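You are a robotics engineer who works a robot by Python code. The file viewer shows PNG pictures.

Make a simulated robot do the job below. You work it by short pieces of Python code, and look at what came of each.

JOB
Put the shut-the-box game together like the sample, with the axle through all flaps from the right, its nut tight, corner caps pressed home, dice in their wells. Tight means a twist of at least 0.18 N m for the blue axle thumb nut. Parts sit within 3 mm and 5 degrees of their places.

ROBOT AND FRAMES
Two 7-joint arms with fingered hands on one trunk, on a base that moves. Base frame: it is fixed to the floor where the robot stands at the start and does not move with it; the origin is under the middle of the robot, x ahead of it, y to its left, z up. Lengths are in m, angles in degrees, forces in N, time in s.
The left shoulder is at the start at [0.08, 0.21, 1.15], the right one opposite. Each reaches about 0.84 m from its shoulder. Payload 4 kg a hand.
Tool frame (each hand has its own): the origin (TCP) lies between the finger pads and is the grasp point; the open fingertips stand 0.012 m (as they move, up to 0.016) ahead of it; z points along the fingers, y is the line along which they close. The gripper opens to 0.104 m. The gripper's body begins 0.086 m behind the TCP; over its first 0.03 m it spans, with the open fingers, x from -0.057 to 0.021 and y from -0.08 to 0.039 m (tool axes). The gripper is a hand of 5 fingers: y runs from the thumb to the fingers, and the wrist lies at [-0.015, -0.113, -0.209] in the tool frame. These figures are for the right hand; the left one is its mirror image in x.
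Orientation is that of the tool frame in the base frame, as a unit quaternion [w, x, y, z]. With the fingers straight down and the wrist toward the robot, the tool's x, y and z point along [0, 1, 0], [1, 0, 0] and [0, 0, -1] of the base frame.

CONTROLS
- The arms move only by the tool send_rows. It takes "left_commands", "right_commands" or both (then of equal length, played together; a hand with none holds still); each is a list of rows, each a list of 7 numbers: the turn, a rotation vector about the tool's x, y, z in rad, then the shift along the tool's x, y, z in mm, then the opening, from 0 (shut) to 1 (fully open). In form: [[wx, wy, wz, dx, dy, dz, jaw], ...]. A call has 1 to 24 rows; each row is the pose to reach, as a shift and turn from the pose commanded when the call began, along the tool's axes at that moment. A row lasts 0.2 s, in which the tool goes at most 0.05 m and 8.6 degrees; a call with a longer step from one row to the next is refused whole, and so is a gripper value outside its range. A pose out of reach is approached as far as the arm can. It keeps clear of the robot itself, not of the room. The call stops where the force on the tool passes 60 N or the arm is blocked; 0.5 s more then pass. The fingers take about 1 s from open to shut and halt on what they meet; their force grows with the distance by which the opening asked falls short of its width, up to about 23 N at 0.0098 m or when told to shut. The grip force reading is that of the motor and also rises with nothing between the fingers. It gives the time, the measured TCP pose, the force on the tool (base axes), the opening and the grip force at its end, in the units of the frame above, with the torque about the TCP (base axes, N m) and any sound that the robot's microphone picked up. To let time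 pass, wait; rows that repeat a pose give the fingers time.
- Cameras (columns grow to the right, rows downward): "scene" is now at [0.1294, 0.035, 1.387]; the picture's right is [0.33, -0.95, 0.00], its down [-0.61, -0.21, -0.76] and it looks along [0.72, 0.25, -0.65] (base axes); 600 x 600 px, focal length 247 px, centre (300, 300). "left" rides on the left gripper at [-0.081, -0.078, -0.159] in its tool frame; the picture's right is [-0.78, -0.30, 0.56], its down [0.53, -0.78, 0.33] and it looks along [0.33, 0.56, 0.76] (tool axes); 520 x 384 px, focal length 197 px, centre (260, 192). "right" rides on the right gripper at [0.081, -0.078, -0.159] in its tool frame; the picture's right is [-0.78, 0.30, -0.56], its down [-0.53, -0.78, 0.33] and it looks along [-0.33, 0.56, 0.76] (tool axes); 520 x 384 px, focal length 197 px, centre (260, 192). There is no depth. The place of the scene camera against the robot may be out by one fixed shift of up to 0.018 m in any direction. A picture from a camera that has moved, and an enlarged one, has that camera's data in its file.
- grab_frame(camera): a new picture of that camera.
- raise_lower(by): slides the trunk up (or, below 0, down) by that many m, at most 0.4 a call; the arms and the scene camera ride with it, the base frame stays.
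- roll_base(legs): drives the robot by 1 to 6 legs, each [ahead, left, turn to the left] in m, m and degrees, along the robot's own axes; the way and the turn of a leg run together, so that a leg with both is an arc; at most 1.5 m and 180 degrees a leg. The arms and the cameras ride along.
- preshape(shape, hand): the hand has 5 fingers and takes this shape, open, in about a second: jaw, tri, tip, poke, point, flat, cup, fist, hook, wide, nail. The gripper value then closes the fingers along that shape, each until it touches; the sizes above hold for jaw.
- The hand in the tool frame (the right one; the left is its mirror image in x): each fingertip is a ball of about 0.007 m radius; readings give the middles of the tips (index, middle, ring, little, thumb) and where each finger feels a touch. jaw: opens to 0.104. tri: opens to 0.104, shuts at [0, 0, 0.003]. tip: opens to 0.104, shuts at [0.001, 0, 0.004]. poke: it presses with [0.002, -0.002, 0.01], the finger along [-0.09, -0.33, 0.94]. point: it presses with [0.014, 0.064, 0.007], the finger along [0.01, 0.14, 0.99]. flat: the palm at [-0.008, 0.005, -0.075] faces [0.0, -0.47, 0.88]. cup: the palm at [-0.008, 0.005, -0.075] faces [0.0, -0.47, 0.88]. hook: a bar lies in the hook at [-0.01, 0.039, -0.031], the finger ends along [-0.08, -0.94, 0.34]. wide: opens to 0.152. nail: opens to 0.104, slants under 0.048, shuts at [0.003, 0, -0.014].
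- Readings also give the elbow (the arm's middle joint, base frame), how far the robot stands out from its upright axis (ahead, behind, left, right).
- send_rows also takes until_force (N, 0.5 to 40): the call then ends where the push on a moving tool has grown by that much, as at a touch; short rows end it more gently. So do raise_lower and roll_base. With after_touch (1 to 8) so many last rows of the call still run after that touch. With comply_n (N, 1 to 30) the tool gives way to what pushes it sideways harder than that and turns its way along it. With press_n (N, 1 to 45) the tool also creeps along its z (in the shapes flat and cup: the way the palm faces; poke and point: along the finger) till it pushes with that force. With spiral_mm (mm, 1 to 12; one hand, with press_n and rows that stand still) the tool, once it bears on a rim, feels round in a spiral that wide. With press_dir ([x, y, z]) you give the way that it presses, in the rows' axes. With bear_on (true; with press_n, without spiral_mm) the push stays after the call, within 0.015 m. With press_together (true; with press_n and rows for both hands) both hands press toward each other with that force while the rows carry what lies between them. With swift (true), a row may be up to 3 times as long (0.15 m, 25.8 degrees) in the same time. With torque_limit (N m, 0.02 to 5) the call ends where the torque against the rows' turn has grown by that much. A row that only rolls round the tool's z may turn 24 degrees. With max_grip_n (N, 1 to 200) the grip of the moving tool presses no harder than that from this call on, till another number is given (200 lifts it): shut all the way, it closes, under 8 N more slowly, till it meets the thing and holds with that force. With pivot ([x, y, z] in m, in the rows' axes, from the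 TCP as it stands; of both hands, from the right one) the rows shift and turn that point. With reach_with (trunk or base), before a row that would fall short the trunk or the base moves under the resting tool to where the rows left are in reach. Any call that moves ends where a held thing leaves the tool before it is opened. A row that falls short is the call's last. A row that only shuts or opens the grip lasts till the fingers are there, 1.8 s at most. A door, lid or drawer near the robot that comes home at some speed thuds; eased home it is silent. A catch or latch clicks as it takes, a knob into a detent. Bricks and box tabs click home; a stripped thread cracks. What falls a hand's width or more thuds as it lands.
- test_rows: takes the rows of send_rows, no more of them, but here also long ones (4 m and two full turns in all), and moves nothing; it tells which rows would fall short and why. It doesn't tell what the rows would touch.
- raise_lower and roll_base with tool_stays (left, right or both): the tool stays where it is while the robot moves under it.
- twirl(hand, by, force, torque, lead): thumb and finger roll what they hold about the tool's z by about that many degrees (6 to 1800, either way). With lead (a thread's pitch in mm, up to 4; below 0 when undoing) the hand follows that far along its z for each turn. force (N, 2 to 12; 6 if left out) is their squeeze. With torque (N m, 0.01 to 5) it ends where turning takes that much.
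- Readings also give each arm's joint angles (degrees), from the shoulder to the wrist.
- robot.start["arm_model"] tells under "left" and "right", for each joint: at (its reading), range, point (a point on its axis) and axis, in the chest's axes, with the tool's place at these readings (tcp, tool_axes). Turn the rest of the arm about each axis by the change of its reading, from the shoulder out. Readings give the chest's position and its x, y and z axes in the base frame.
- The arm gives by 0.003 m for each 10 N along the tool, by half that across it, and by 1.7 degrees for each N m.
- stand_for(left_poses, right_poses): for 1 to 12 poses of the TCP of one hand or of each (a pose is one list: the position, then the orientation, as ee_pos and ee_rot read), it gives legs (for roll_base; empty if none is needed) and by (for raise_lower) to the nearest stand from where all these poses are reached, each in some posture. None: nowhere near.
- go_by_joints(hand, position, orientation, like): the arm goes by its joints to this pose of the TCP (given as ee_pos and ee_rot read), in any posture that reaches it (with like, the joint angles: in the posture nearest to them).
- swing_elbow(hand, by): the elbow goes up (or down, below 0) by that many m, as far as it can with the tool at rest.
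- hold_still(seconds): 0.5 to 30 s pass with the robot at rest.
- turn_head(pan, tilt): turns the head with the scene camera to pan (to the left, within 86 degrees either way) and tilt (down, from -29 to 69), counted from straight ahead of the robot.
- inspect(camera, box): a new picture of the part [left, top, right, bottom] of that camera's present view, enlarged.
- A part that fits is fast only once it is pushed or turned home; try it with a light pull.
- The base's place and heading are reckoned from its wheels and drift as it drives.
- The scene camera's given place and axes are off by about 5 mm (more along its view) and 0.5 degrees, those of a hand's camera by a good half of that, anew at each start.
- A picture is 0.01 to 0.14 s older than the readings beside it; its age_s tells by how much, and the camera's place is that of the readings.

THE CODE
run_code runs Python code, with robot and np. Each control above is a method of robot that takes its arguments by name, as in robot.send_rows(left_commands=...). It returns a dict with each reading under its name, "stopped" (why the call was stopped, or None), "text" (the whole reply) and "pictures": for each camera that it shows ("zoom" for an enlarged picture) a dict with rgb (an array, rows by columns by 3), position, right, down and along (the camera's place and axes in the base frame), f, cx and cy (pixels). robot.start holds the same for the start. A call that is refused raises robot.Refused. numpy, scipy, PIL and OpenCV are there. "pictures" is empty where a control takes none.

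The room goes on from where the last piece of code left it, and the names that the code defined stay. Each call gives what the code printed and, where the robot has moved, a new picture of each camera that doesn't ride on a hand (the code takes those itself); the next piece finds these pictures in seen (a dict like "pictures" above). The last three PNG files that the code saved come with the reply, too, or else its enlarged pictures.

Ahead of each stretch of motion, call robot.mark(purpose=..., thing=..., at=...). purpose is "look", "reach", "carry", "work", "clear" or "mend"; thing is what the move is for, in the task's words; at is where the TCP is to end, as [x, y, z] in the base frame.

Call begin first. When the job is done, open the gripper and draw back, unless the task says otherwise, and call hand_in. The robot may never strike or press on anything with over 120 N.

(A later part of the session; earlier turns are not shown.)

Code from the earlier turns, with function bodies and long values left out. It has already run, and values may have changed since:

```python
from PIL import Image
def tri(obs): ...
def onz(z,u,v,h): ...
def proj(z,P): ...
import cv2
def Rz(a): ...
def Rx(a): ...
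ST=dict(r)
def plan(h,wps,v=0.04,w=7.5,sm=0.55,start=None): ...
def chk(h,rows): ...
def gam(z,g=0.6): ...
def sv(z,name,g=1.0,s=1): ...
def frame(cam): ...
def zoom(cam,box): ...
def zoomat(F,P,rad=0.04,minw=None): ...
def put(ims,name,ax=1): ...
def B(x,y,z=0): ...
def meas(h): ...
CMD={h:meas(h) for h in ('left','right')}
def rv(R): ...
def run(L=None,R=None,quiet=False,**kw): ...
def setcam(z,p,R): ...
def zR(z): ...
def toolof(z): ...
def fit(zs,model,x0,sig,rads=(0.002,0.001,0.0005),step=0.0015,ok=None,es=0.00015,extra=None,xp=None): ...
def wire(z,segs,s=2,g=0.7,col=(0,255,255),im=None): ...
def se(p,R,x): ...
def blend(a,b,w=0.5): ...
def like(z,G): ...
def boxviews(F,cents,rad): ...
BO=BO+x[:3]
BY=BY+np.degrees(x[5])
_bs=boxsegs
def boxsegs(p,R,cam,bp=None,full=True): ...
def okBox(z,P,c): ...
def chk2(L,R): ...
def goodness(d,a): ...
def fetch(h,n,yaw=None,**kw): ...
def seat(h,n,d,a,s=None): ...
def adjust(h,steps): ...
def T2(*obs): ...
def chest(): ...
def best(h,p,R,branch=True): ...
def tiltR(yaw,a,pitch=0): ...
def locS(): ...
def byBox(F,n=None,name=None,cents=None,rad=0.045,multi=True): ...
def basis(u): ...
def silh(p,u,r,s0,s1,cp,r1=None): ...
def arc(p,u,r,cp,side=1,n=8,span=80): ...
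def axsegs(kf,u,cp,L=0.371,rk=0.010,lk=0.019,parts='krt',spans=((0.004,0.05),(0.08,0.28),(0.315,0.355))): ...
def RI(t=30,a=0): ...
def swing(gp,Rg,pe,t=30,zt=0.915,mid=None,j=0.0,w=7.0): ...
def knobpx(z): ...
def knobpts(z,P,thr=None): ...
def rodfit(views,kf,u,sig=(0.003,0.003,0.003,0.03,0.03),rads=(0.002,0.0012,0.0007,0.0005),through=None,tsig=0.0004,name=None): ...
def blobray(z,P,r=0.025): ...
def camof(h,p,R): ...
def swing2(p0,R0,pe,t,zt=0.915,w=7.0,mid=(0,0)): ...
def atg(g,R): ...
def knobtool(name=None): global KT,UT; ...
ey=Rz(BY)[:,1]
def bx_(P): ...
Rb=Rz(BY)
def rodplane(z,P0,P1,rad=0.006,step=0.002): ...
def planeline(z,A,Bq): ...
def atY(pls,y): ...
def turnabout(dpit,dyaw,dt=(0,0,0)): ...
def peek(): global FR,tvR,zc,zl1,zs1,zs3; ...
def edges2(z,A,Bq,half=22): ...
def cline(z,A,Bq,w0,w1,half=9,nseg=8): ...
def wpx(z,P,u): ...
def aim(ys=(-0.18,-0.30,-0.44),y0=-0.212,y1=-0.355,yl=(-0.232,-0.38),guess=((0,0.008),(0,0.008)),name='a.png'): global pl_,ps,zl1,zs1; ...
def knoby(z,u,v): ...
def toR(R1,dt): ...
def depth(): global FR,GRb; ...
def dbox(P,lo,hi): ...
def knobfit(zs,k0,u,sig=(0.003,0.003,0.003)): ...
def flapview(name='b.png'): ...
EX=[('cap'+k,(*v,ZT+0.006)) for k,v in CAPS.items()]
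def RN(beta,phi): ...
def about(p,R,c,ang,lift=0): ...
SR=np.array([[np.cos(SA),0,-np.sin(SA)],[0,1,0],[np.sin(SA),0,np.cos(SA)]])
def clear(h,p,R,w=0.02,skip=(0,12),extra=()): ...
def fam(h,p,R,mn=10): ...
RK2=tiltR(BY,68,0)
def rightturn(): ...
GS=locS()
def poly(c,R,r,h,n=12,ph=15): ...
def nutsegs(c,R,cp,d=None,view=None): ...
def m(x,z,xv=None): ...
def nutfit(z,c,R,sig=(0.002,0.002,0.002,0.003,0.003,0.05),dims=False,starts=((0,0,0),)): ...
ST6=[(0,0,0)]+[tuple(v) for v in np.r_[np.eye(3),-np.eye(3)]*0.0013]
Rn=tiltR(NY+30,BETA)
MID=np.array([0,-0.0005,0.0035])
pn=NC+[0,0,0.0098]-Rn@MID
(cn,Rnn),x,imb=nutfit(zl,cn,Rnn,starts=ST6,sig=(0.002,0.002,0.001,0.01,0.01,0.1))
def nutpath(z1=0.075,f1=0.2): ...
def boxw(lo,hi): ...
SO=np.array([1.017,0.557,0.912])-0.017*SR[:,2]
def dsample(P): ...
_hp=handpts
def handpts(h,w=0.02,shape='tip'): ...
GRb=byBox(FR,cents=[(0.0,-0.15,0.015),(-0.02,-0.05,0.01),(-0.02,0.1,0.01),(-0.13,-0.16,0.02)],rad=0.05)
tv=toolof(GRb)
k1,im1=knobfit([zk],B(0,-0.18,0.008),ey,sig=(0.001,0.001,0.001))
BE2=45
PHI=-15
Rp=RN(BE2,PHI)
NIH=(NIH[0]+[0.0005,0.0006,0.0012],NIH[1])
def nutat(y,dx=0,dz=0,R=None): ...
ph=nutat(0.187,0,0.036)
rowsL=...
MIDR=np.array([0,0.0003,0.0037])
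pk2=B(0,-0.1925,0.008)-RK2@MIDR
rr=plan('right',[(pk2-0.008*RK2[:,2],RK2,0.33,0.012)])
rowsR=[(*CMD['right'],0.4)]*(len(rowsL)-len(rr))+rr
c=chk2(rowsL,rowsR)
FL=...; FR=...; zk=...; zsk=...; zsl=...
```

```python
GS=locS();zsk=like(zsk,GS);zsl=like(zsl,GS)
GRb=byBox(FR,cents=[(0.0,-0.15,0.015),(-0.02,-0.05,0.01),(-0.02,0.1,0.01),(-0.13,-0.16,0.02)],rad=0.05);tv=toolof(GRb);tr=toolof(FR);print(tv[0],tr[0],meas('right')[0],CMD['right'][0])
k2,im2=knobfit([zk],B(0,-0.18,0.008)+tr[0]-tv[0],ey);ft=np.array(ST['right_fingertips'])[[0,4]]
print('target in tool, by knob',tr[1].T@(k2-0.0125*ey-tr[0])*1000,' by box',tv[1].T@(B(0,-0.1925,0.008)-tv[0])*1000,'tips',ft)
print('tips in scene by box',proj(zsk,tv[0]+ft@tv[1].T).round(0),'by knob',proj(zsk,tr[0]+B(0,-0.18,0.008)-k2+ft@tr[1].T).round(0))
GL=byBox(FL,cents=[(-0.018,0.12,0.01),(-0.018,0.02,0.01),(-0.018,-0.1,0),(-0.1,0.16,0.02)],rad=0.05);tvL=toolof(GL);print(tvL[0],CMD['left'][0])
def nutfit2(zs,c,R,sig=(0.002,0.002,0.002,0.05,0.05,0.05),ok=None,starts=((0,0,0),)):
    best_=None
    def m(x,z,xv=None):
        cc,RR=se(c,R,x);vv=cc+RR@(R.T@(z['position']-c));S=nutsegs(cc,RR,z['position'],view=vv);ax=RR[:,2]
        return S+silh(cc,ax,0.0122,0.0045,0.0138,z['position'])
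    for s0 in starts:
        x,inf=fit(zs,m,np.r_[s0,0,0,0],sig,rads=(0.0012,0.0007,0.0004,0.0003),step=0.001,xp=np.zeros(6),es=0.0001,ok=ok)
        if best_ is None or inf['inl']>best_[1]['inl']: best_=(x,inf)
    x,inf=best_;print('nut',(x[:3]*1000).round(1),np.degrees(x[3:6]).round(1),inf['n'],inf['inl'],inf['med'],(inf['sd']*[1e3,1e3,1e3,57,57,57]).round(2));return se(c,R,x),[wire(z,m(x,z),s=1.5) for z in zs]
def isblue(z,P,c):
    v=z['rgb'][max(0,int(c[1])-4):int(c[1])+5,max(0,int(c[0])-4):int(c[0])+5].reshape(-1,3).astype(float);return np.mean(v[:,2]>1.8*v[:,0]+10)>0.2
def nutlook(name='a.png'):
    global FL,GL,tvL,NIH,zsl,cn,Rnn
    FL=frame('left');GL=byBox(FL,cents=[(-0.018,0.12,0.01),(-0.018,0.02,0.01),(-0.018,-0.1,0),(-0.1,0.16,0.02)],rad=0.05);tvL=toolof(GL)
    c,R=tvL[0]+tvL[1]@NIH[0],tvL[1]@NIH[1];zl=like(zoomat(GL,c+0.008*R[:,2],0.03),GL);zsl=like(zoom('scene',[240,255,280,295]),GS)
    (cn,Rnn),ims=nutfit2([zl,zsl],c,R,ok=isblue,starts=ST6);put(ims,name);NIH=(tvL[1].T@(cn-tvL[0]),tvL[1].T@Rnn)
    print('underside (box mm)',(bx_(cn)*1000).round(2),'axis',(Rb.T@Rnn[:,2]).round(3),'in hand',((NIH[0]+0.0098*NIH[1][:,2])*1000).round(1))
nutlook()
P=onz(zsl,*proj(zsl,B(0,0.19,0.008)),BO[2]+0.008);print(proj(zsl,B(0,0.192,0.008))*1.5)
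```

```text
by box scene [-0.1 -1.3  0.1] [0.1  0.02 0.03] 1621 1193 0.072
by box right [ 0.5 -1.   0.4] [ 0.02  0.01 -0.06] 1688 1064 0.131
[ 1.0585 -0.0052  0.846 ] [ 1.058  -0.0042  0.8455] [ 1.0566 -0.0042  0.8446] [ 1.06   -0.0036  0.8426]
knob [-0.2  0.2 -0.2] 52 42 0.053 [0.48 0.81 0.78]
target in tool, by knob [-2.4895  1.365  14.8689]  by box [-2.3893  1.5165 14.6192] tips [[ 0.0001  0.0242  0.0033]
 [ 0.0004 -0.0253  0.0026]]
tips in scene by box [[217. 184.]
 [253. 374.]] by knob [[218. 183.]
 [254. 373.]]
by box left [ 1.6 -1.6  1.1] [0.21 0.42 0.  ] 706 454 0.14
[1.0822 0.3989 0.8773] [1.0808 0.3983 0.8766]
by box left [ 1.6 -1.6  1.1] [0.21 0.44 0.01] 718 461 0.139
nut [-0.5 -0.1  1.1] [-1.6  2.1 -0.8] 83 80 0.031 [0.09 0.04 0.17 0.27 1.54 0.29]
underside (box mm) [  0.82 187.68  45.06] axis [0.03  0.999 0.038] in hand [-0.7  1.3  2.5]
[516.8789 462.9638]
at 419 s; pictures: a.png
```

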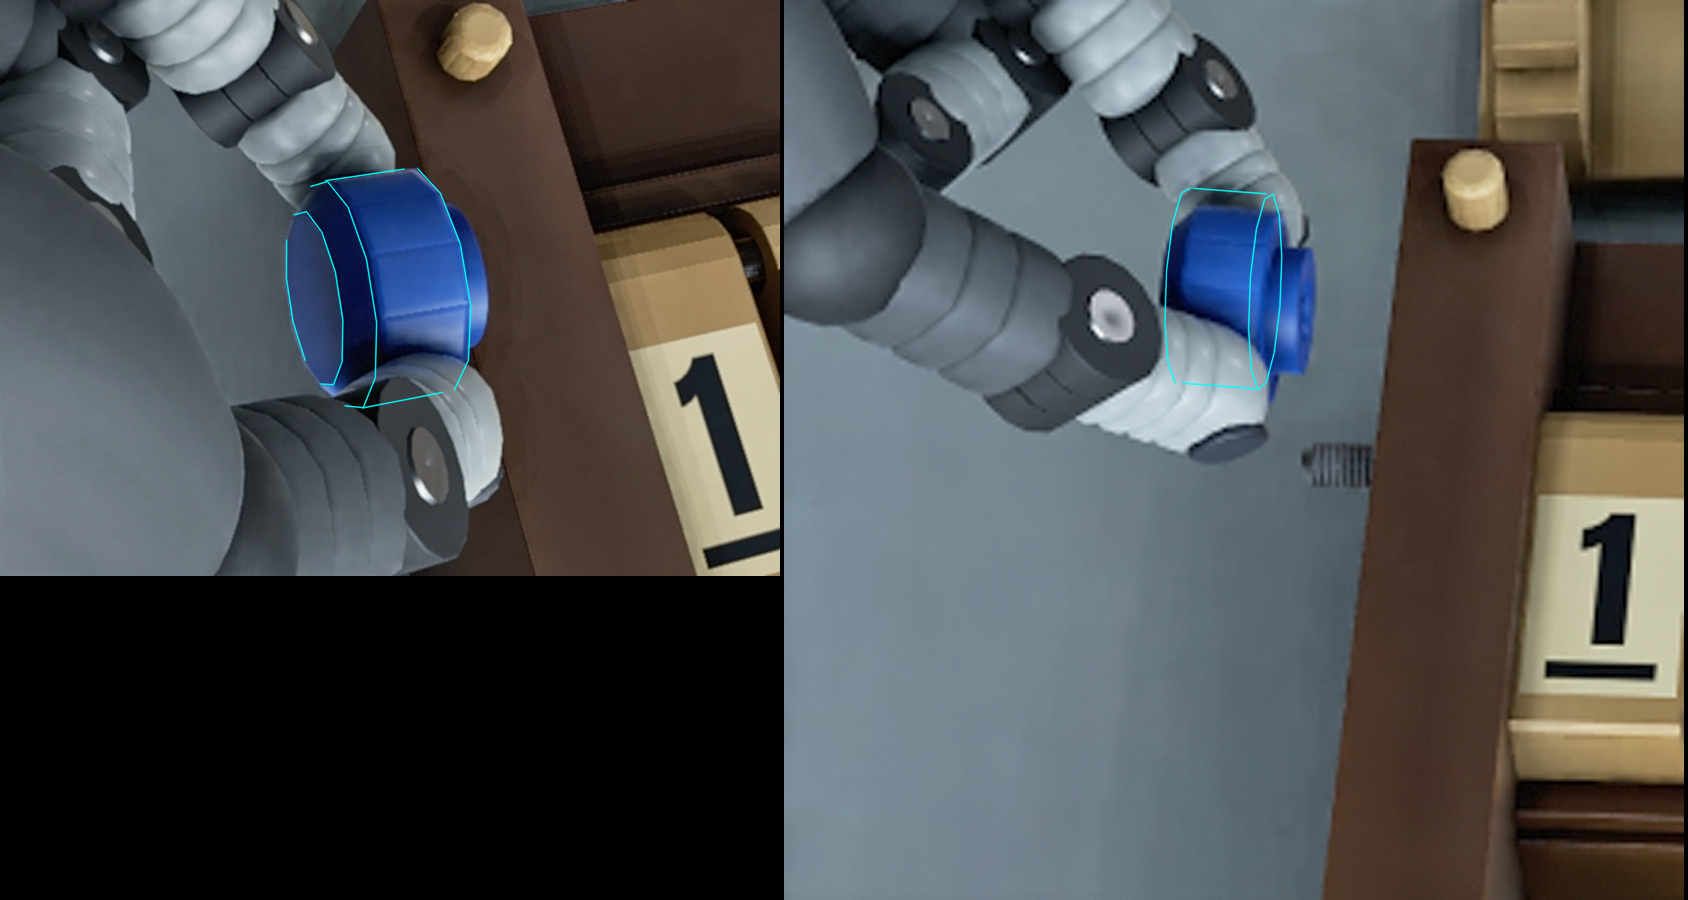

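```python
zs_=boxviews(GL,[(-0.018,0.12,0.01),(-0.018,0.02,0.01),(-0.1,0.16,0.02)],0.05)
put([wire(z,boxsegs(BO,Rb,None),s=1.5,g=0.6) for z in zs_[:2]],'a.png');Image.fromarray(wire(zs_[2],boxsegs(BO,Rb,None),s=1.5,g=0.6)).save('b.png')
```

```text
at 419 s; pictures: a.png, b.png
```

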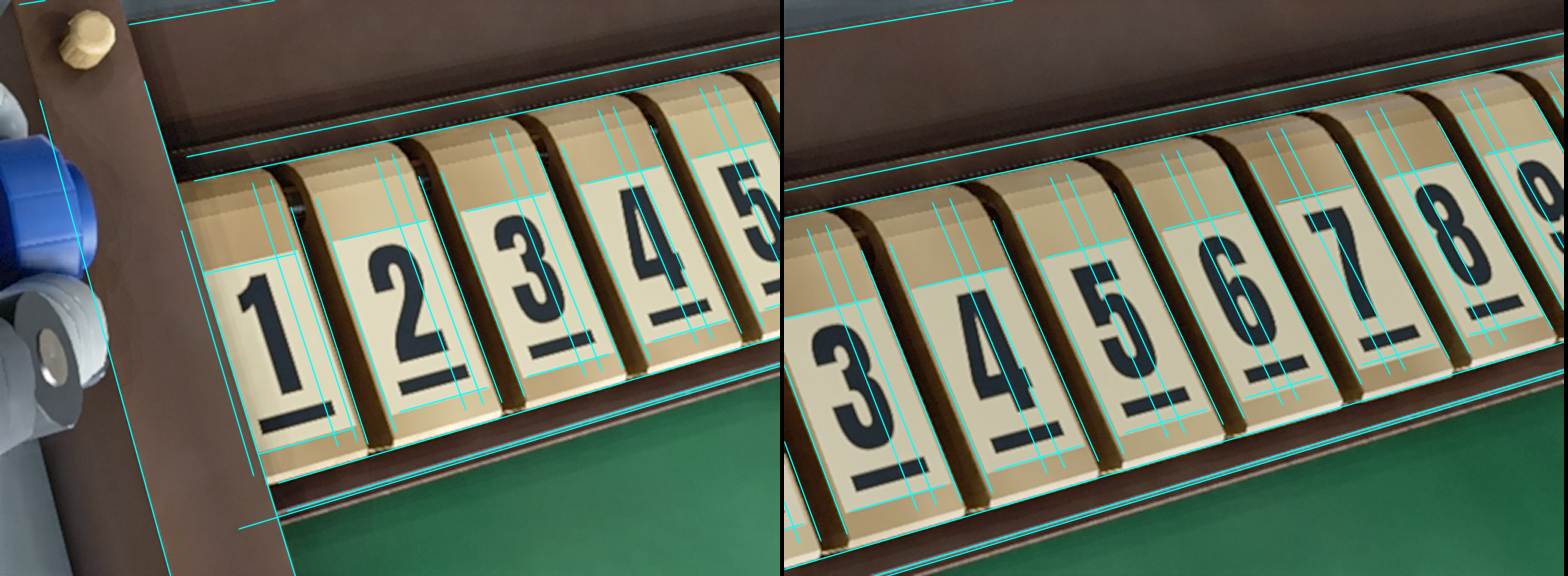

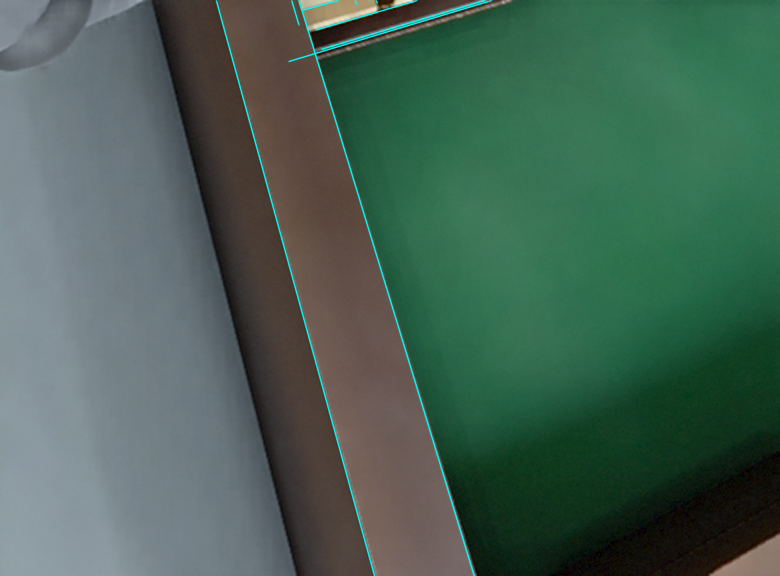

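```python
c=tvL[0]+tvL[1]@NIH[0];zl=like(zoomat(GL,c+0.008*Rnn[:,2],0.03),GL)
print(bx_(GL['position']),bx_(GS['position']))
put([cv2.resize(gam(zl,0.7),None,fx=1.5,fy=1.5,interpolation=cv2.INTER_CUBIC),cv2.resize(gam(zsl,0.7),None,fx=1.5,fy=1.5,interpolation=cv2.INTER_CUBIC)],'a.png')
for nm,a_,b_ in (('thumb DIP',(427,465),(327,315)),('index DIP',(308,22),(434,78)),('peg',(483,30),(691,177))):
    P,e=tri([(zl,a_[0]/1.5,a_[1]/1.5),(zsl,b_[0]/1.5,b_[1]/1.5)]);print(nm,(bx_(P)*1000).round(1),e,(tvL[1].T@(P-tvL[0])*1000).round(1))
print(ST['chest position'],frame('scene')['position'],GS['position'])
```

```text
[-0.0308  0.2543  0.229 ] [-0.4047  0.0691  0.6196]
thumb DIP [-20.  204.6  69.4] [0.2, 0.2] [ -8.1 -25.3 -14.9]
index DIP [ 29.8 199.7  51.6] [0.6, 0.6] [-8.8 27.5 -8.5]
peg [ 33.3 169.7  27.5] [0.6, 0.6] [-14.1  37.1  28.5]
[0.5523, 0.2991, 1.252] [0.671  0.2918 1.4497] [0.6709 0.2905 1.4499]
at 419 s; pictures: a.png
```

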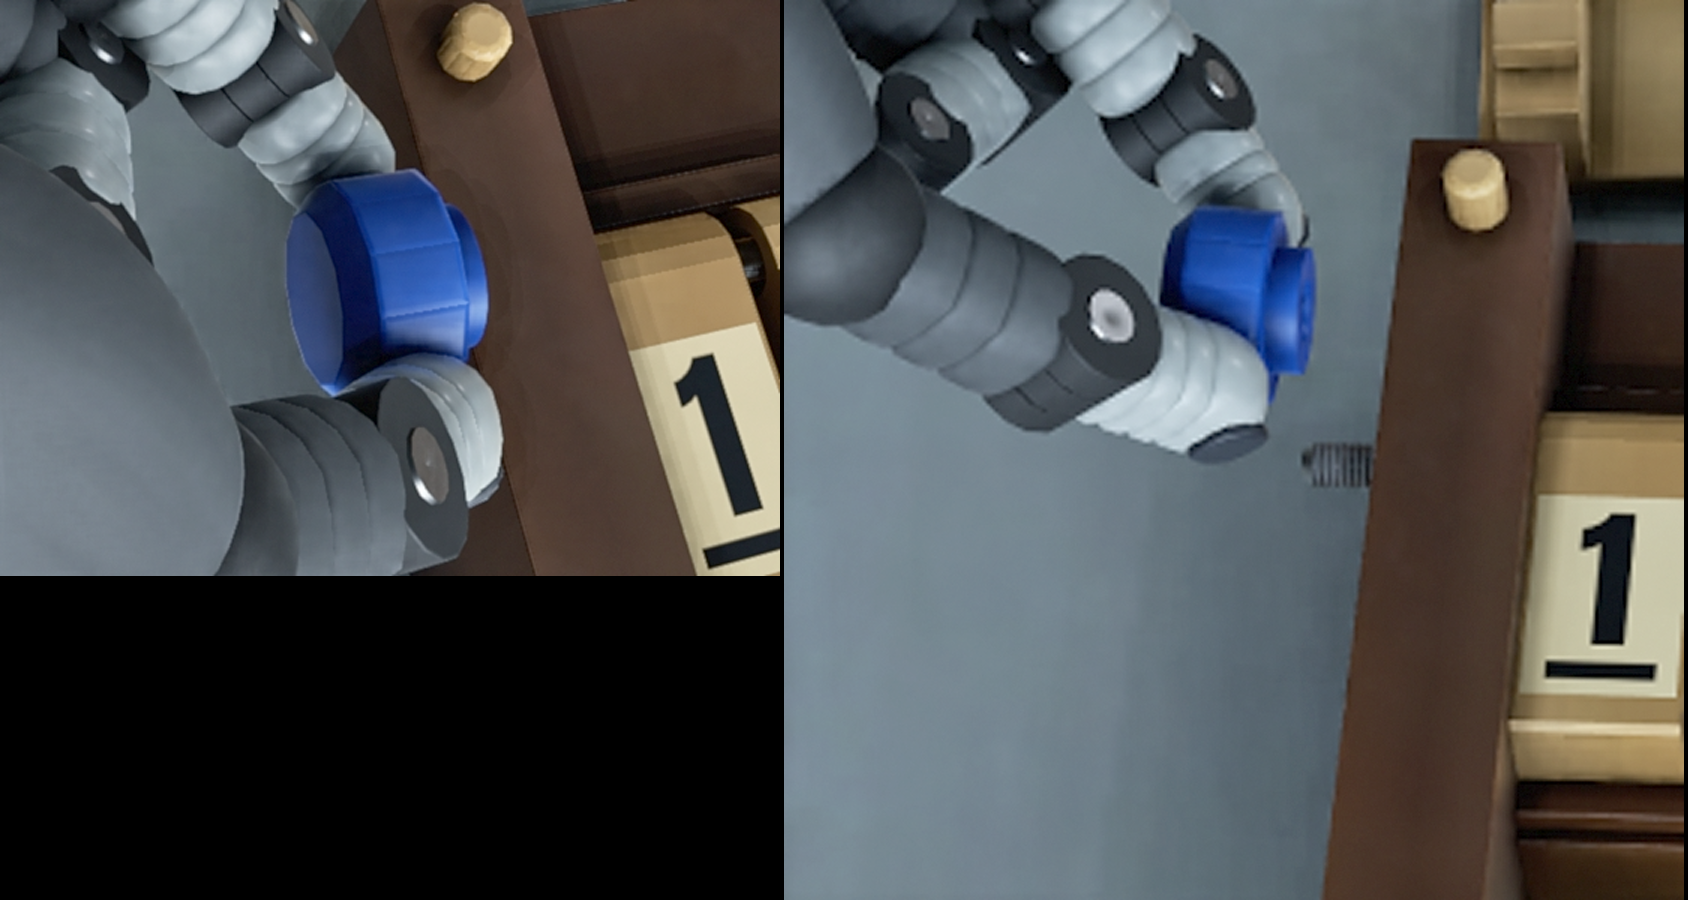

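```python
rayL=(cn-GL['position']);rayL/=np.linalg.norm(rayL)
def nutfit2(zs,c,R,sig=(0.004,0.004,0.004,0.05,0.05,0.05),ok=None,starts=((0,0,0),),rads=(0.0008,0.0005,0.0003,0.0003)):
    best_=None
    def m(x,z,xv=None):
        cc,RR=se(c,R,x);vv=cc+RR@(R.T@(z['position']-c));S=nutsegs(cc,RR,z['position'],view=vv);ax=RR[:,2]
        return S+silh(cc,ax,0.0122,0.0045,0.0138,z['position'])+silh(cc,ax,0.0079,0.0003,0.0022,z['position'])
    for s0 in starts:
        x,inf=fit(zs,m,np.r_[s0,0,0,0],sig,rads=rads,step=0.0007,xp=np.zeros(6),es=0.0001,ok=ok);print('   ',(np.array(s0)*1000).round(1),(x[:3]*1000).round(1),inf['n'],inf['inl'],inf['med'])
        if best_ is None or inf['inl']>best_[1]['inl']: best_=(x,inf)
    x,inf=best_;print('nut',(x[:3]*1000).round(1),np.degrees(x[3:6]).round(1),inf['n'],inf['inl'],inf['med'],(inf['sd']*[1e3,1e3,1e3,57,57,57]).round(2));return se(c,R,x),[wire(z,m(x,z),s=1.5) for z in zs]
(c2,R2),ims=nutfit2([zl,zsl],cn,Rnn,ok=isblue,starts=[rayL*t for t in (0,0.002,0.004,0.0055,0.007)]);put(ims,'a.png')
print(bx_(c2)*1000,Rb.T@R2[:,2],tvL[1].T@(c2+0.0098*R2[:,2]-tvL[0])*1000)
```

```text
[ 0. -0. -0.] [-0.  -0.  -0.1] 120 117 0.022
    [ 0.3 -0.7 -1.9] [ 0.4 -0.6 -2. ] 114 111 0.036
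    [ 0.6 -1.4 -3.7] [ 0.7 -1.1 -3.7] 135 129 0.041
    [ 0.8 -1.9 -5.1] [ 1.1 -1.6 -5.5] 112 110 0.025
    [ 1.  -2.4 -6.5] [ 1.5 -2.1 -6.9] 120 108 0.052
nut [ 0.7 -1.1 -3.7] [ 1.7  1.7 -0.1] 135 129 0.041 [0.07 0.03 0.1  0.2  1.24 0.22]
[  1.5775 186.6406  41.4051] [0.0335 0.9973 0.0661] [0.7117 3.0068 5.4365]
at 419 s; pictures: a.png
```

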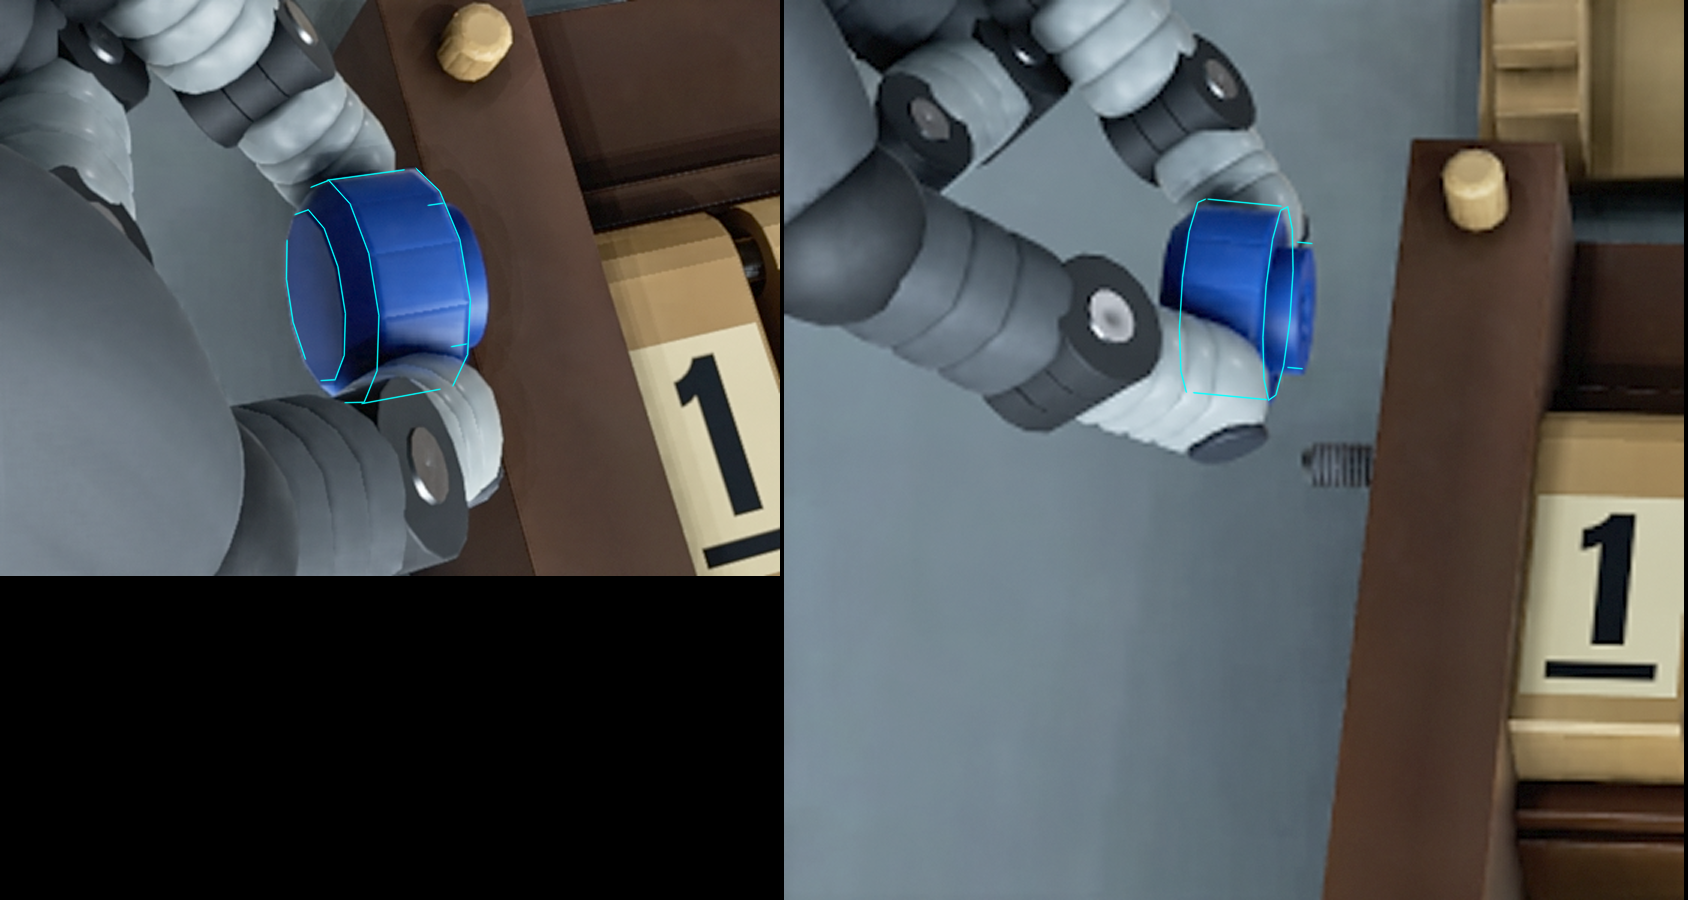

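```python
ft=np.array(ST['left_fingertips'])[[0,4]];ims=[]
for z in (zl,zsl):
    im=cv2.resize(gam(z,0.7),None,fx=1.5,fy=1.5,interpolation=cv2.INTER_CUBIC)
    for t in ft:
        P=tvL[0]+tvL[1]@t;c_=proj(z,P)*1.5;rr=0.0066*z['f']/((P-z['position'])@z['along'])*1.5;cv2.circle(im,tuple(int(v) for v in c_),int(rr),(0,255,255),1)
    im=wire(z,boxsegs(BO,Rb,None)+silh(B(0.033,0.17,0.022),[0,0,1],0.004,0,0.006,z['position'])+silh(B(0,0.18,0.008),ey,0.003,0,0.011,z['position']),s=1.5,col=(255,0,255),im=im);ims.append(im)
put(ims,'a.png');print(ft,meas('left')[0],toolof(FL)[0],tvL[0])
```

```text
[[-0.0003  0.0167  0.004 ]
 [ 0.0002 -0.016   0.003 ]] [1.0821 0.4002 0.8758] [1.082  0.3999 0.8766] [1.0822 0.3989 0.8773]
at 419 s; pictures: a.png
```

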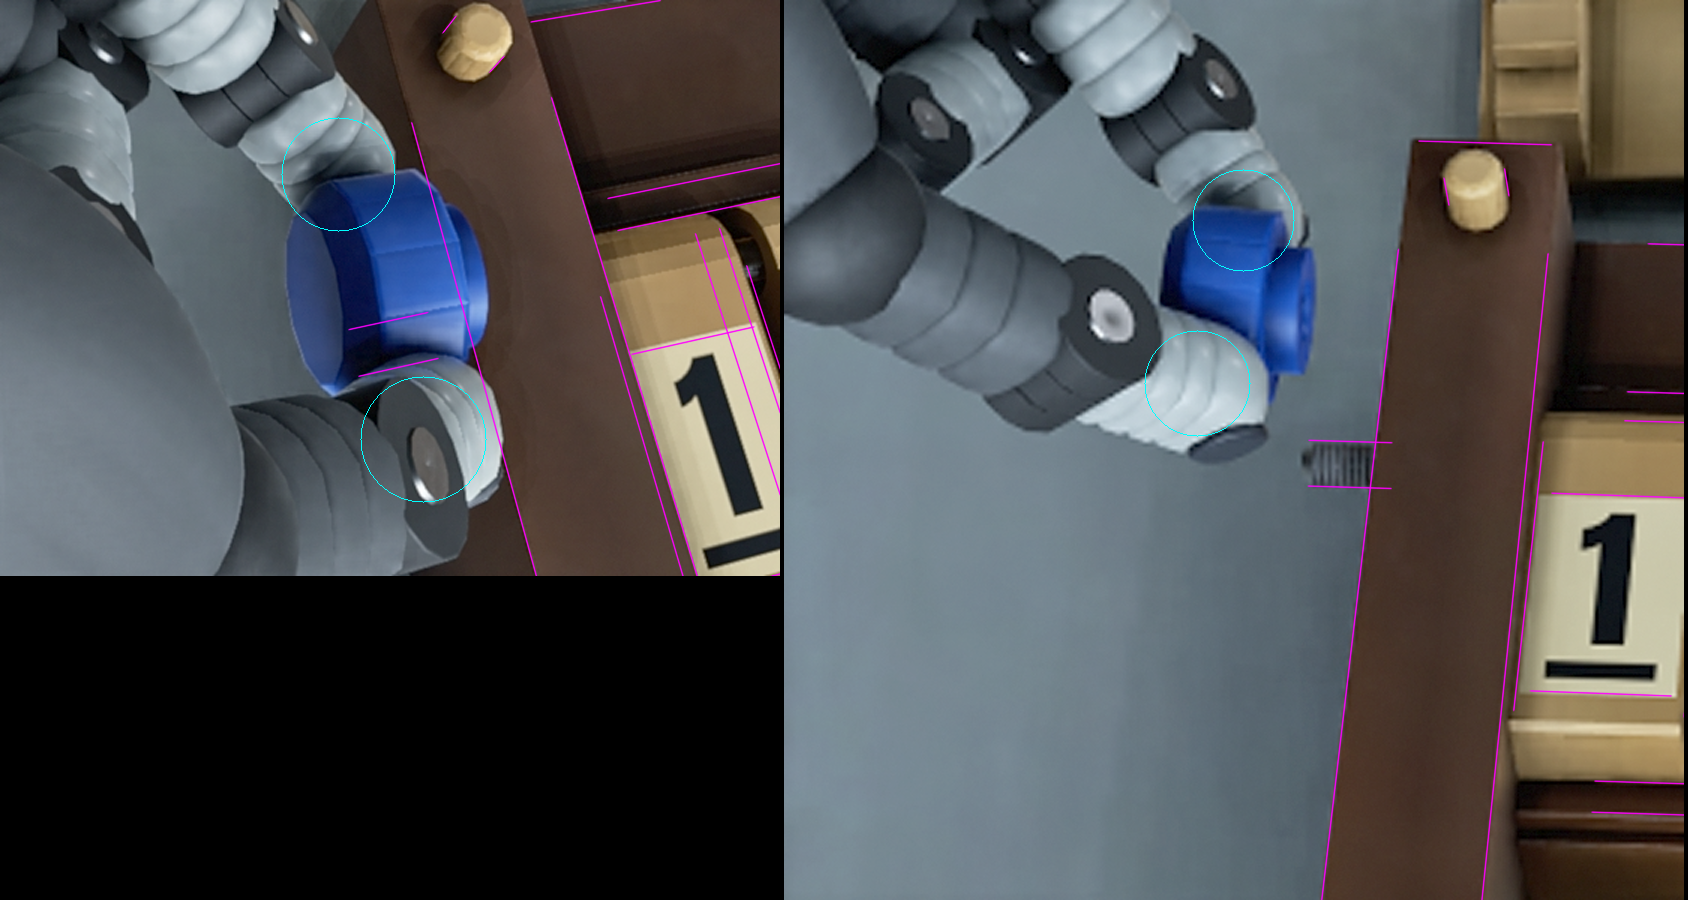

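```python
def byBox2(F,cents,rad=0.05,zs=None,dzs=(-0.005,-0.0025,0,0.0025,0.005),pr=True,flaps=True):
    zs=boxviews(F,cents,rad) if zs is None else zs;p,R=BO.copy(),Rz(BY);E=np.array(boxsegs(np.zeros(3),np.eye(3),None) if flaps else _bs(np.zeros(3),np.eye(3),None,None));best=None
    def model(x,z,xv=None):
        pp,RR=se(p,R,x);return E@RR.T+pp
    u=B(*cents[0])-F['position'];u/=np.linalg.norm(u)
    for dz in dzs:
        x,inf=fit(zs,model,np.r_[u*dz,0,0,0],(0.005,0.005,0.005,0.005,0.005,0.005),rads=(0.0025,0.0015,0.0008,0.0005),step=0.003,ok=okBox,xp=np.zeros(6))
        if pr: print('   ',dz,(x[:3]*1000).round(1),np.degrees(x[3:]).round(2),inf['n'],inf['inl'],inf['med'])
        if best is None or inf['inl']>best[1]['inl']: best=(x,inf)
    x,inf=best;p,R=se(p,R,x);D=Rz(BY)@R.T;G=setcam(F,BO+D@(F['position']-p),D@zR(F))
    print('by box',F['cam'],((G['position']-F['position'])*1000).round(1),rv(D).round(2),inf['n'],inf['inl'],inf['med']);return G,zs
CL=[(-0.0,0.14,0.01),(-0.018,0.02,0.01),(-0.01,-0.13,0.01),(-0.12,0.16,0.02),(-0.15,-0.15,0.02),(-0.17,0.0,0.02)]
G2,zsL=byBox2(FL,CL);print(toolof(G2)[0])
G3,_=byBox2(FL,CL,zs=zsL,flaps=False);print(toolof(G3)[0])
put([wire(like(z,G2),boxsegs(BO,Rb,None),s=1,g=0.6) for z in zsL[:3]],'a.png');put([wire(like(z,G2),boxsegs(BO,Rb,None),s=1,g=0.6) for z in zsL[3:]],'b.png')
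```

```text
-0.005 [-0.1  2.4  3.7] [-0.31  0.74 -0.07] 453 377 0.053
    -0.0025 [0.1 0.9 0.2] [-0.19 -0.62 -0.02] 708 445 0.133
    0 [0.1 0.8 0. ] [-0.22 -0.57 -0.03] 692 451 0.118
    0.0025 [0.1 0.9 0.2] [-0.2  -0.67 -0.03] 707 443 0.131
    0.005 [0.1 1.4 0.8] [-0.06 -0.92 -0.06] 676 451 0.132
by box left [ 2.1 -1.7  1.2] [0.22 0.57 0.03] 692 451 0.118
[1.0823 0.3989 0.8772]
    -0.005 [-0.1  2.7  3.1] [ 0.05  0.67 -0.1 ] 393 350 0.044
    -0.0025 [0.3 1.5 0.9] [ 0.01 -0.21 -0.08] 446 350 0.062
    0 [0.4 1.4 0.7] [-0.01  0.01 -0.1 ] 447 403 0.042
    0.0025 [0.3 1.4 0.9] [-0.02 -0.28 -0.08] 460 338 0.064
    0.005 [-0.2  1.3  1.6] [-0.08 -1.42 -0.06] 477 386 0.107
by box left [-0.9 -1.5 -0.7] [ 0.01 -0.01  0.1 ] 447 403 0.042
[1.0812 0.3985 0.8759]
at 419 s; pictures: a.png, b.png
```

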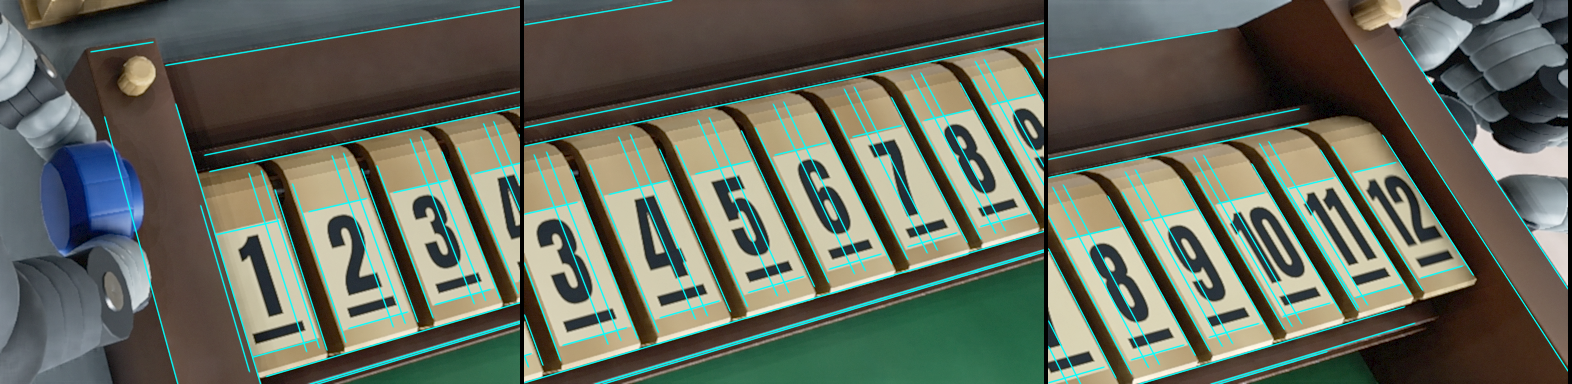

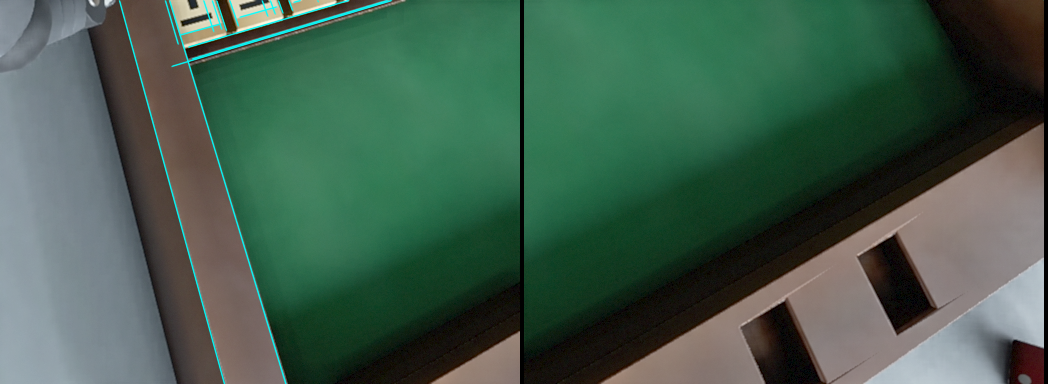

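```python
def boxsegs(p,R,cam,bp=None,full=True): return _bs(p,R,cam,bp)
GS=locS();GL=G3;tvL=toolof(GL);zl=like(zl,GL);zsl=like(zsl,GS)
c=tvL[0]+tvL[1]@NIH[0];R=tvL[1]@NIH[1]
(cn,Rnn),ims=nutfit2([zl,zsl],c,R,ok=isblue,starts=[rayL*t for t in (0,0.001,0.002,0.003)]);put(ims,'a.png')
NIH=(tvL[1].T@(cn-tvL[0]),tvL[1].T@Rnn)
print(bx_(cn)*1000,Rb.T@Rnn[:,2],tvL[1].T@(cn+0.0098*Rnn[:,2]-tvL[0])*1000)
GRb=byBox(FR,cents=[(0.0,-0.15,0.015),(-0.02,-0.05,0.01),(-0.02,0.1,0.01),(-0.13,-0.16,0.02)],rad=0.05);tv=toolof(GRb);print(tv[0],'target in tool',tv[1].T@(B(0,-0.1925,0.008)-tv[0])*1000)
zsk=like(zsk,GS);ft=np.array(ST['right_fingertips'])[[0,4]];print(proj(zsk,tv[0]+ft@tv[1].T).round(0))
```

```text
by box scene [-0.  -1.2  0.1] [0.09 0.02 0.04] 1288 1074 0.052
    [ 0. -0. -0.] [ 0.1 -0.2 -0.6] 154 147 0.031
    [ 0.1 -0.3 -0.9] [ 0.1 -0.2 -0.7] 137 135 0.022
    [ 0.3 -0.7 -1.9] [ 0.4 -0.5 -1.7] 130 125 0.038
    [ 0.4 -1.  -2.8] [ 0.5 -0.8 -2.7] 111 106 0.024
nut [ 0.1 -0.2 -0.6] [0.2 1.7 0. ] 154 147 0.031 [0.07 0.03 0.1  0.19 1.15 0.2 ]
[ -0.0708 186.9593  43.0919] [0.0283 0.999  0.0359] [-0.4404  1.6236  3.0614]
by box right [ 0.4 -1.  -0.1] [ 0.08 -0.07 -0.04] 1136 723 0.121
[ 1.0586 -0.005   0.8457] target in tool [-2.1896  1.482  14.3028]
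[[216. 185.]
 [251. 375.]]
at 419 s; pictures: a.png
```

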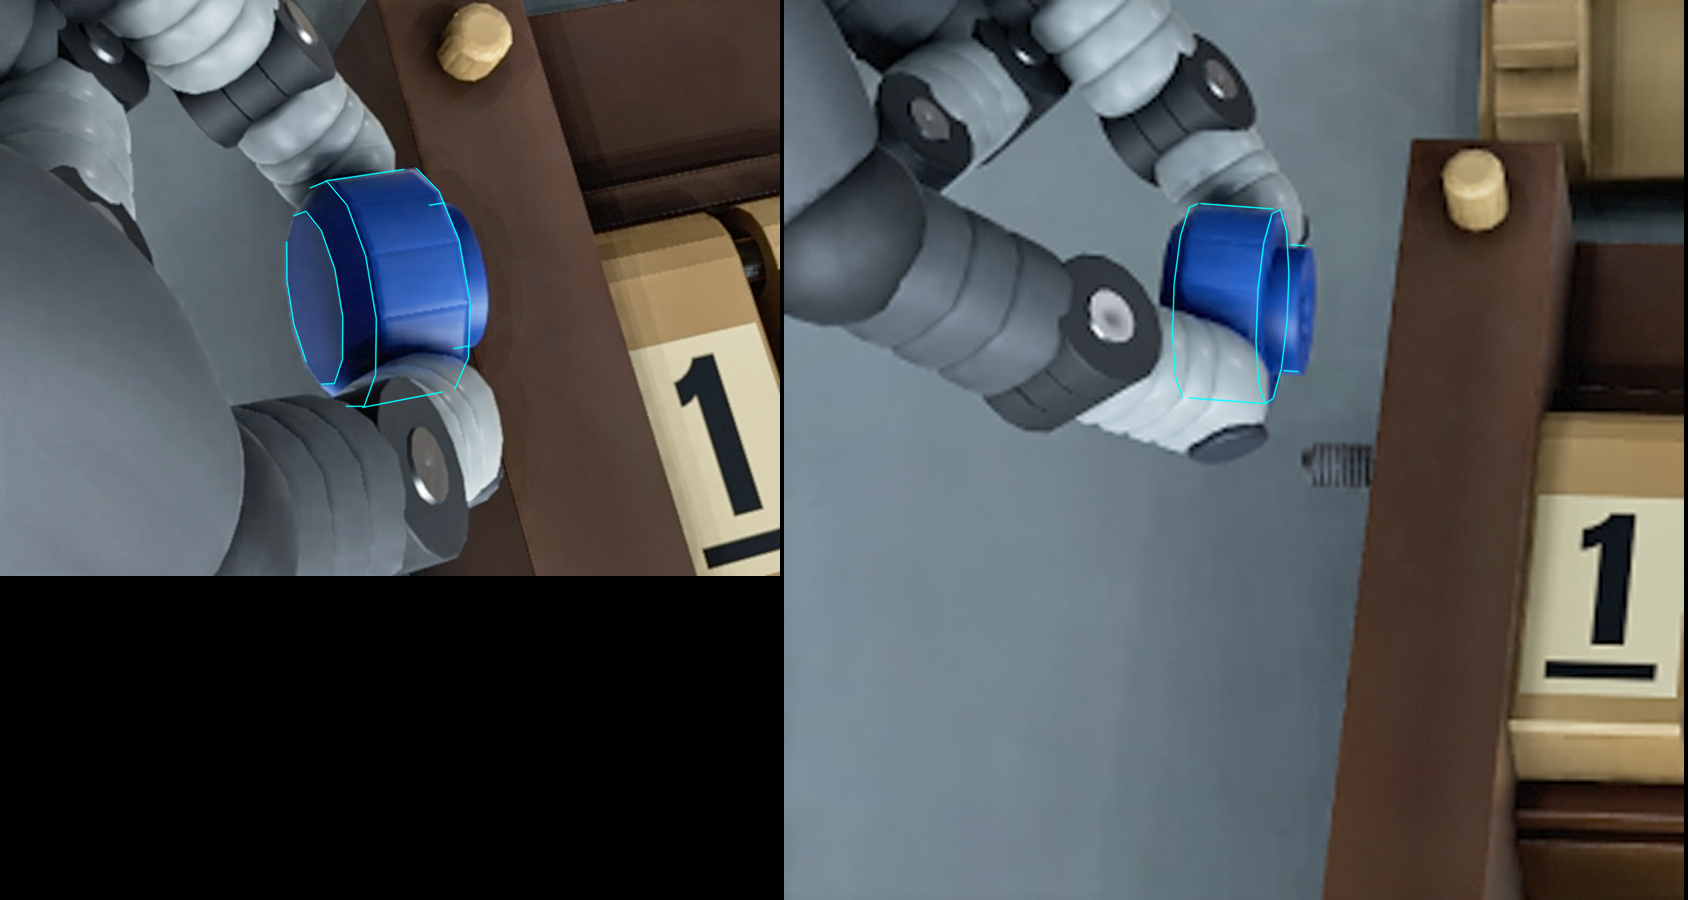

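```python
CMD['right']=(tv[0],blend(tv,CMD['right'],0.3)[1]);pk2=B(0,-0.1925,0.008)-RK2@MIDR
robot.mark(purpose='reach',thing='axle knob',at=[float(v) for v in pk2])
rows=plan('right',[(pk2,RK2,0.28,0.006)],sm=0.5)
r=run(R=rows+rows[-1:],quiet=True)
FR=frame('right');tr=toolof(FR);zk=zoomat(FR,B(0,-0.19,0.008),0.03);k2,im2=knobfit([zk],B(0,-0.18,0.008)+tr[0]-pk2,ey,sig=(0.002,0.002,0.002))
e=tr[1].T@(k2-0.0125*ey-tr[0])-MIDR;print('error in tool mm',e*1000,ST['right_ft_force'])
if np.linalg.norm(e)<0.0025:
    p1=pk2+(RK2@e if np.linalg.norm(e)>0.001 else 0)
    r=run(R=[(p1,RK2,0.26),(p1,RK2,0.0)],max_grip_n=7)
    if ST['right_grasp_force']>4 and 0.012<ST['right_gripper_width']<0.02:
        robot.mark(purpose='work',thing='axle',at=[float(v) for v in p1-0.013*ey])
        rows=plan('right',[(p1-0.013*ey,RK2,0.,0.004)],sm=0.5);r=run(R=rows+rows[-1:])
zsk=like(zoom('scene',[380,258,425,303]),GS);zsl=like(zoom('scene',[240,255,280,295]),GS);put([gam(zsk,0.6),gam(zsl,0.6)]+im2,'a.png')
```

```text
knob [ 0.2 -0.2 -0.1] 54 48 0.038 [0.43 0.7  0.67]
error in tool mm [-0.1318  0.1886 -0.1243] [-0.5, 0.3, -0.8]
right p [1.0587 0.0037 0.8389] err [-1.7 -0.2 -0.7] [-0.15  0.09 -0.06] F [2.1, 1.0, 0.6] T [-0.02, -0.03, 0.03] w 0.0127 g 6.9 q [ 52  29 -23  45  86 -79 -30]
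   None ['clock: 422.0', 'left_mean force: [0.1, -0.03, -0.09]', 'left_touch: [[-0.0002, 0.0124, 0.0043], -, -, -, [-0.0004, -0.0108, 0.003]]', 'right_mean force: [0.78, -0.25, 0.15]', 'right_touch: [[0.0, 0.0099, 0.0047], -, -, -, [-0.0005, -0.0104, 0.0039]]', "right joints allow a turn about the tool's z of: [130.0, -30.0]"]
right p [ 1.0582 -0.0096  0.8398] err [-1.5 -0.5  0.2] [-0.08  0.02 -0.11] F [2.3, 1.9, 0.6] T [0.03, -0.03, -0.04] w 0.0126 g 6.7 q [ 53  30 -22  42  86 -80 -31]
   None ['clock: 423.4', 'left_touch: [[0.0001, 0.0127, 0.0038], -, -, -, [-0.0003, -0.011, 0.0034]]', 'right_touch: [[0.0002, 0.0097, 0.0049], -, -, -, [-0.0003, -0.01, 0.0035]]', "right joints allow a turn about the tool's z of: [130.0, -20.0]"]
at 423 s; pictures: scene, a.png
```

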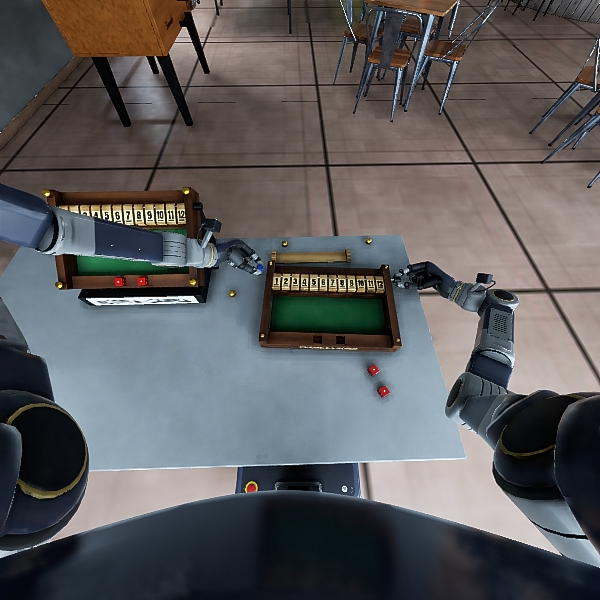

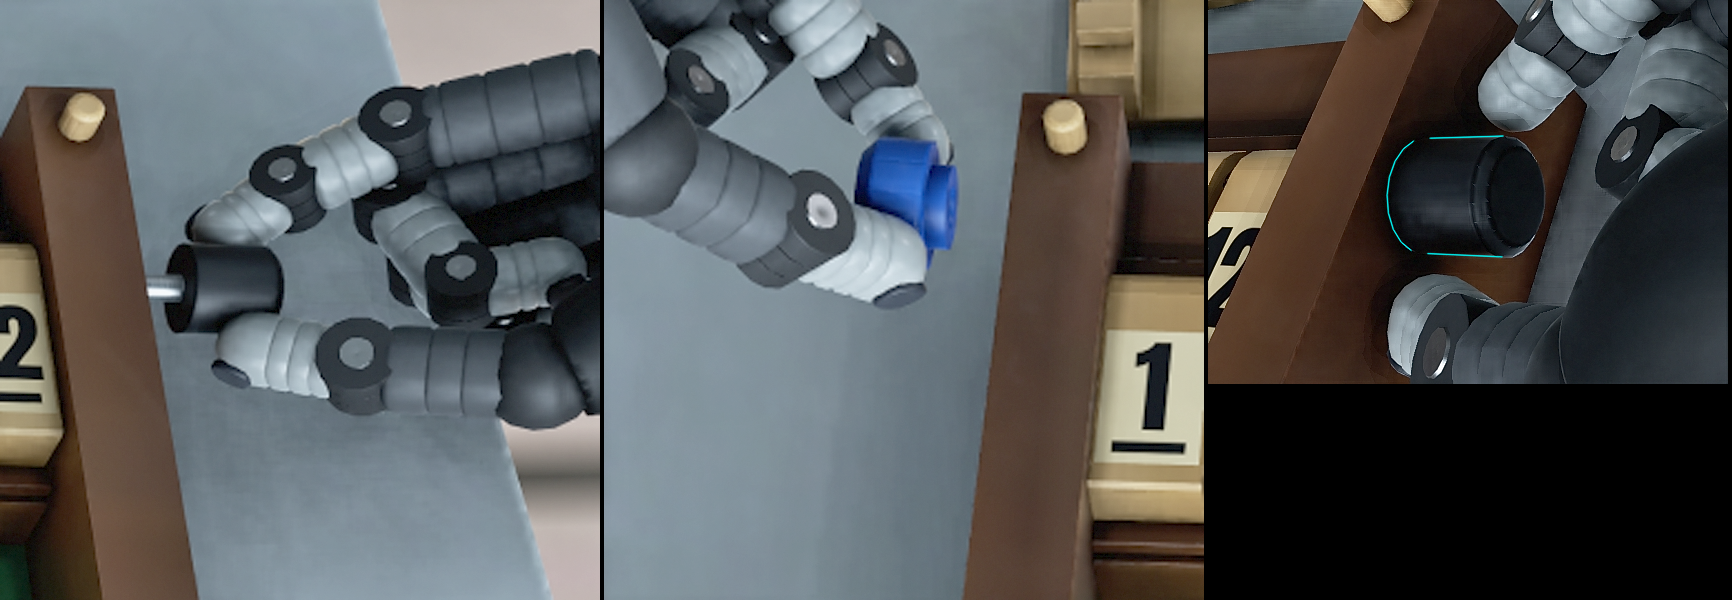

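```python
CMD['left']=(tvL[0],blend(tvL,CMD['left'],0.3)[1]);p0,R0=CMD['left']
Rq=Rb@Rz(1.5)@Rx(-0.7)@Rb.T@R0;NIH=(NIH[0]+tvL[1].T@(Rb@np.array([-0.0001,0,-0.0005])),NIH[1])
pq=B(0,0.1818,0.008)-Rq@NIH[0]
rows=plan('left',[(pq+[0,0.002,0.012],Rq,0.,0.012),(pq,Rq,0.,0.005)],sm=0.6);c=chk('left',rows);print(len(rows),c,clear('left',pq,Rq,0.026,extra=EX),Rb.T@Rq@NIH[1][:,2])
def nutlook(name='a.png'):
    global FL,GL,tvL,NIH,zsl,cn,Rnn,zl
    FL=frame('left');GL,_=byBox2(FL,CL[:4],dzs=(-0.001,0.001),pr=False);tvL=toolof(GL)
    c,R=tvL[0]+tvL[1]@NIH[0],tvL[1]@NIH[1];zl=like(zoomat(GL,c+0.008*R[:,2],0.03),GL);zsl=like(zoom('scene',[240,258,280,298]),GS)
    (cn,Rnn),ims=nutfit2([zl,zsl],c,R,ok=isblue,sig=(0.001,0.001,0.001,0.05,0.05,0.05),starts=[(0,0,0)]);put(ims,name)
    print('underside (box mm)',(bx_(cn)*1000).round(2),'axis',(Rb.T@Rnn[:,2]).round(3),'in hand',(tvL[1].T@(cn+0.0098*Rnn[:,2]-tvL[0])*1000).round(1))
if 'every' in c:
    robot.mark(purpose='carry',thing='blue thumb nut',at=[float(v) for v in pq])
    r=run(L=rows+rows[-1:],until_force=3);nutlook()
```

```text
6 every row is in reach {'box': 11, 'sample': 17, 'peg': 17} [0.0032 0.9997 0.0252]
left p [1.0812 0.3963 0.8408] err [ 0.4  3.  -0.4] [0.15 0.04 0.03] F [-0.3, -0.1, -0.9] T [0.01, 0.02, -0.01] w 0.0193 g 7.0 q [  34   85 -143   75   44   14  119]
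   None ['clock: 426.1', 'left_touch: [[0.0004, 0.0135, 0.0039], -, -, -, [-0.0005, -0.011, 0.0037]]', 'right_touch: [[-0.0002, 0.0096, 0.0052], -, -, -, [-0.0008, -0.0097, 0.0029]]', "left joints allow a turn about the tool's z of: [80.0, -10.0]"]
by box left [-1.3 -0.7 -0.2] [-0.03 -0.21  0.13] 579 406 0.062
    [0 0 0] [ 0.3 -0.2 -1. ] 131 123 0.049
nut [ 0.3 -0.2 -1. ] [ 2.2  0.3 -0.3] 131 123 0.049 [0.08 0.04 0.1  0.22 1.38 0.27]
underside (box mm) [ -0.14 182.37   7.3 ] axis [0.008 0.998 0.065] in hand [0.2 2.2 3.9]
at 426 s; pictures: scene, a.png
```

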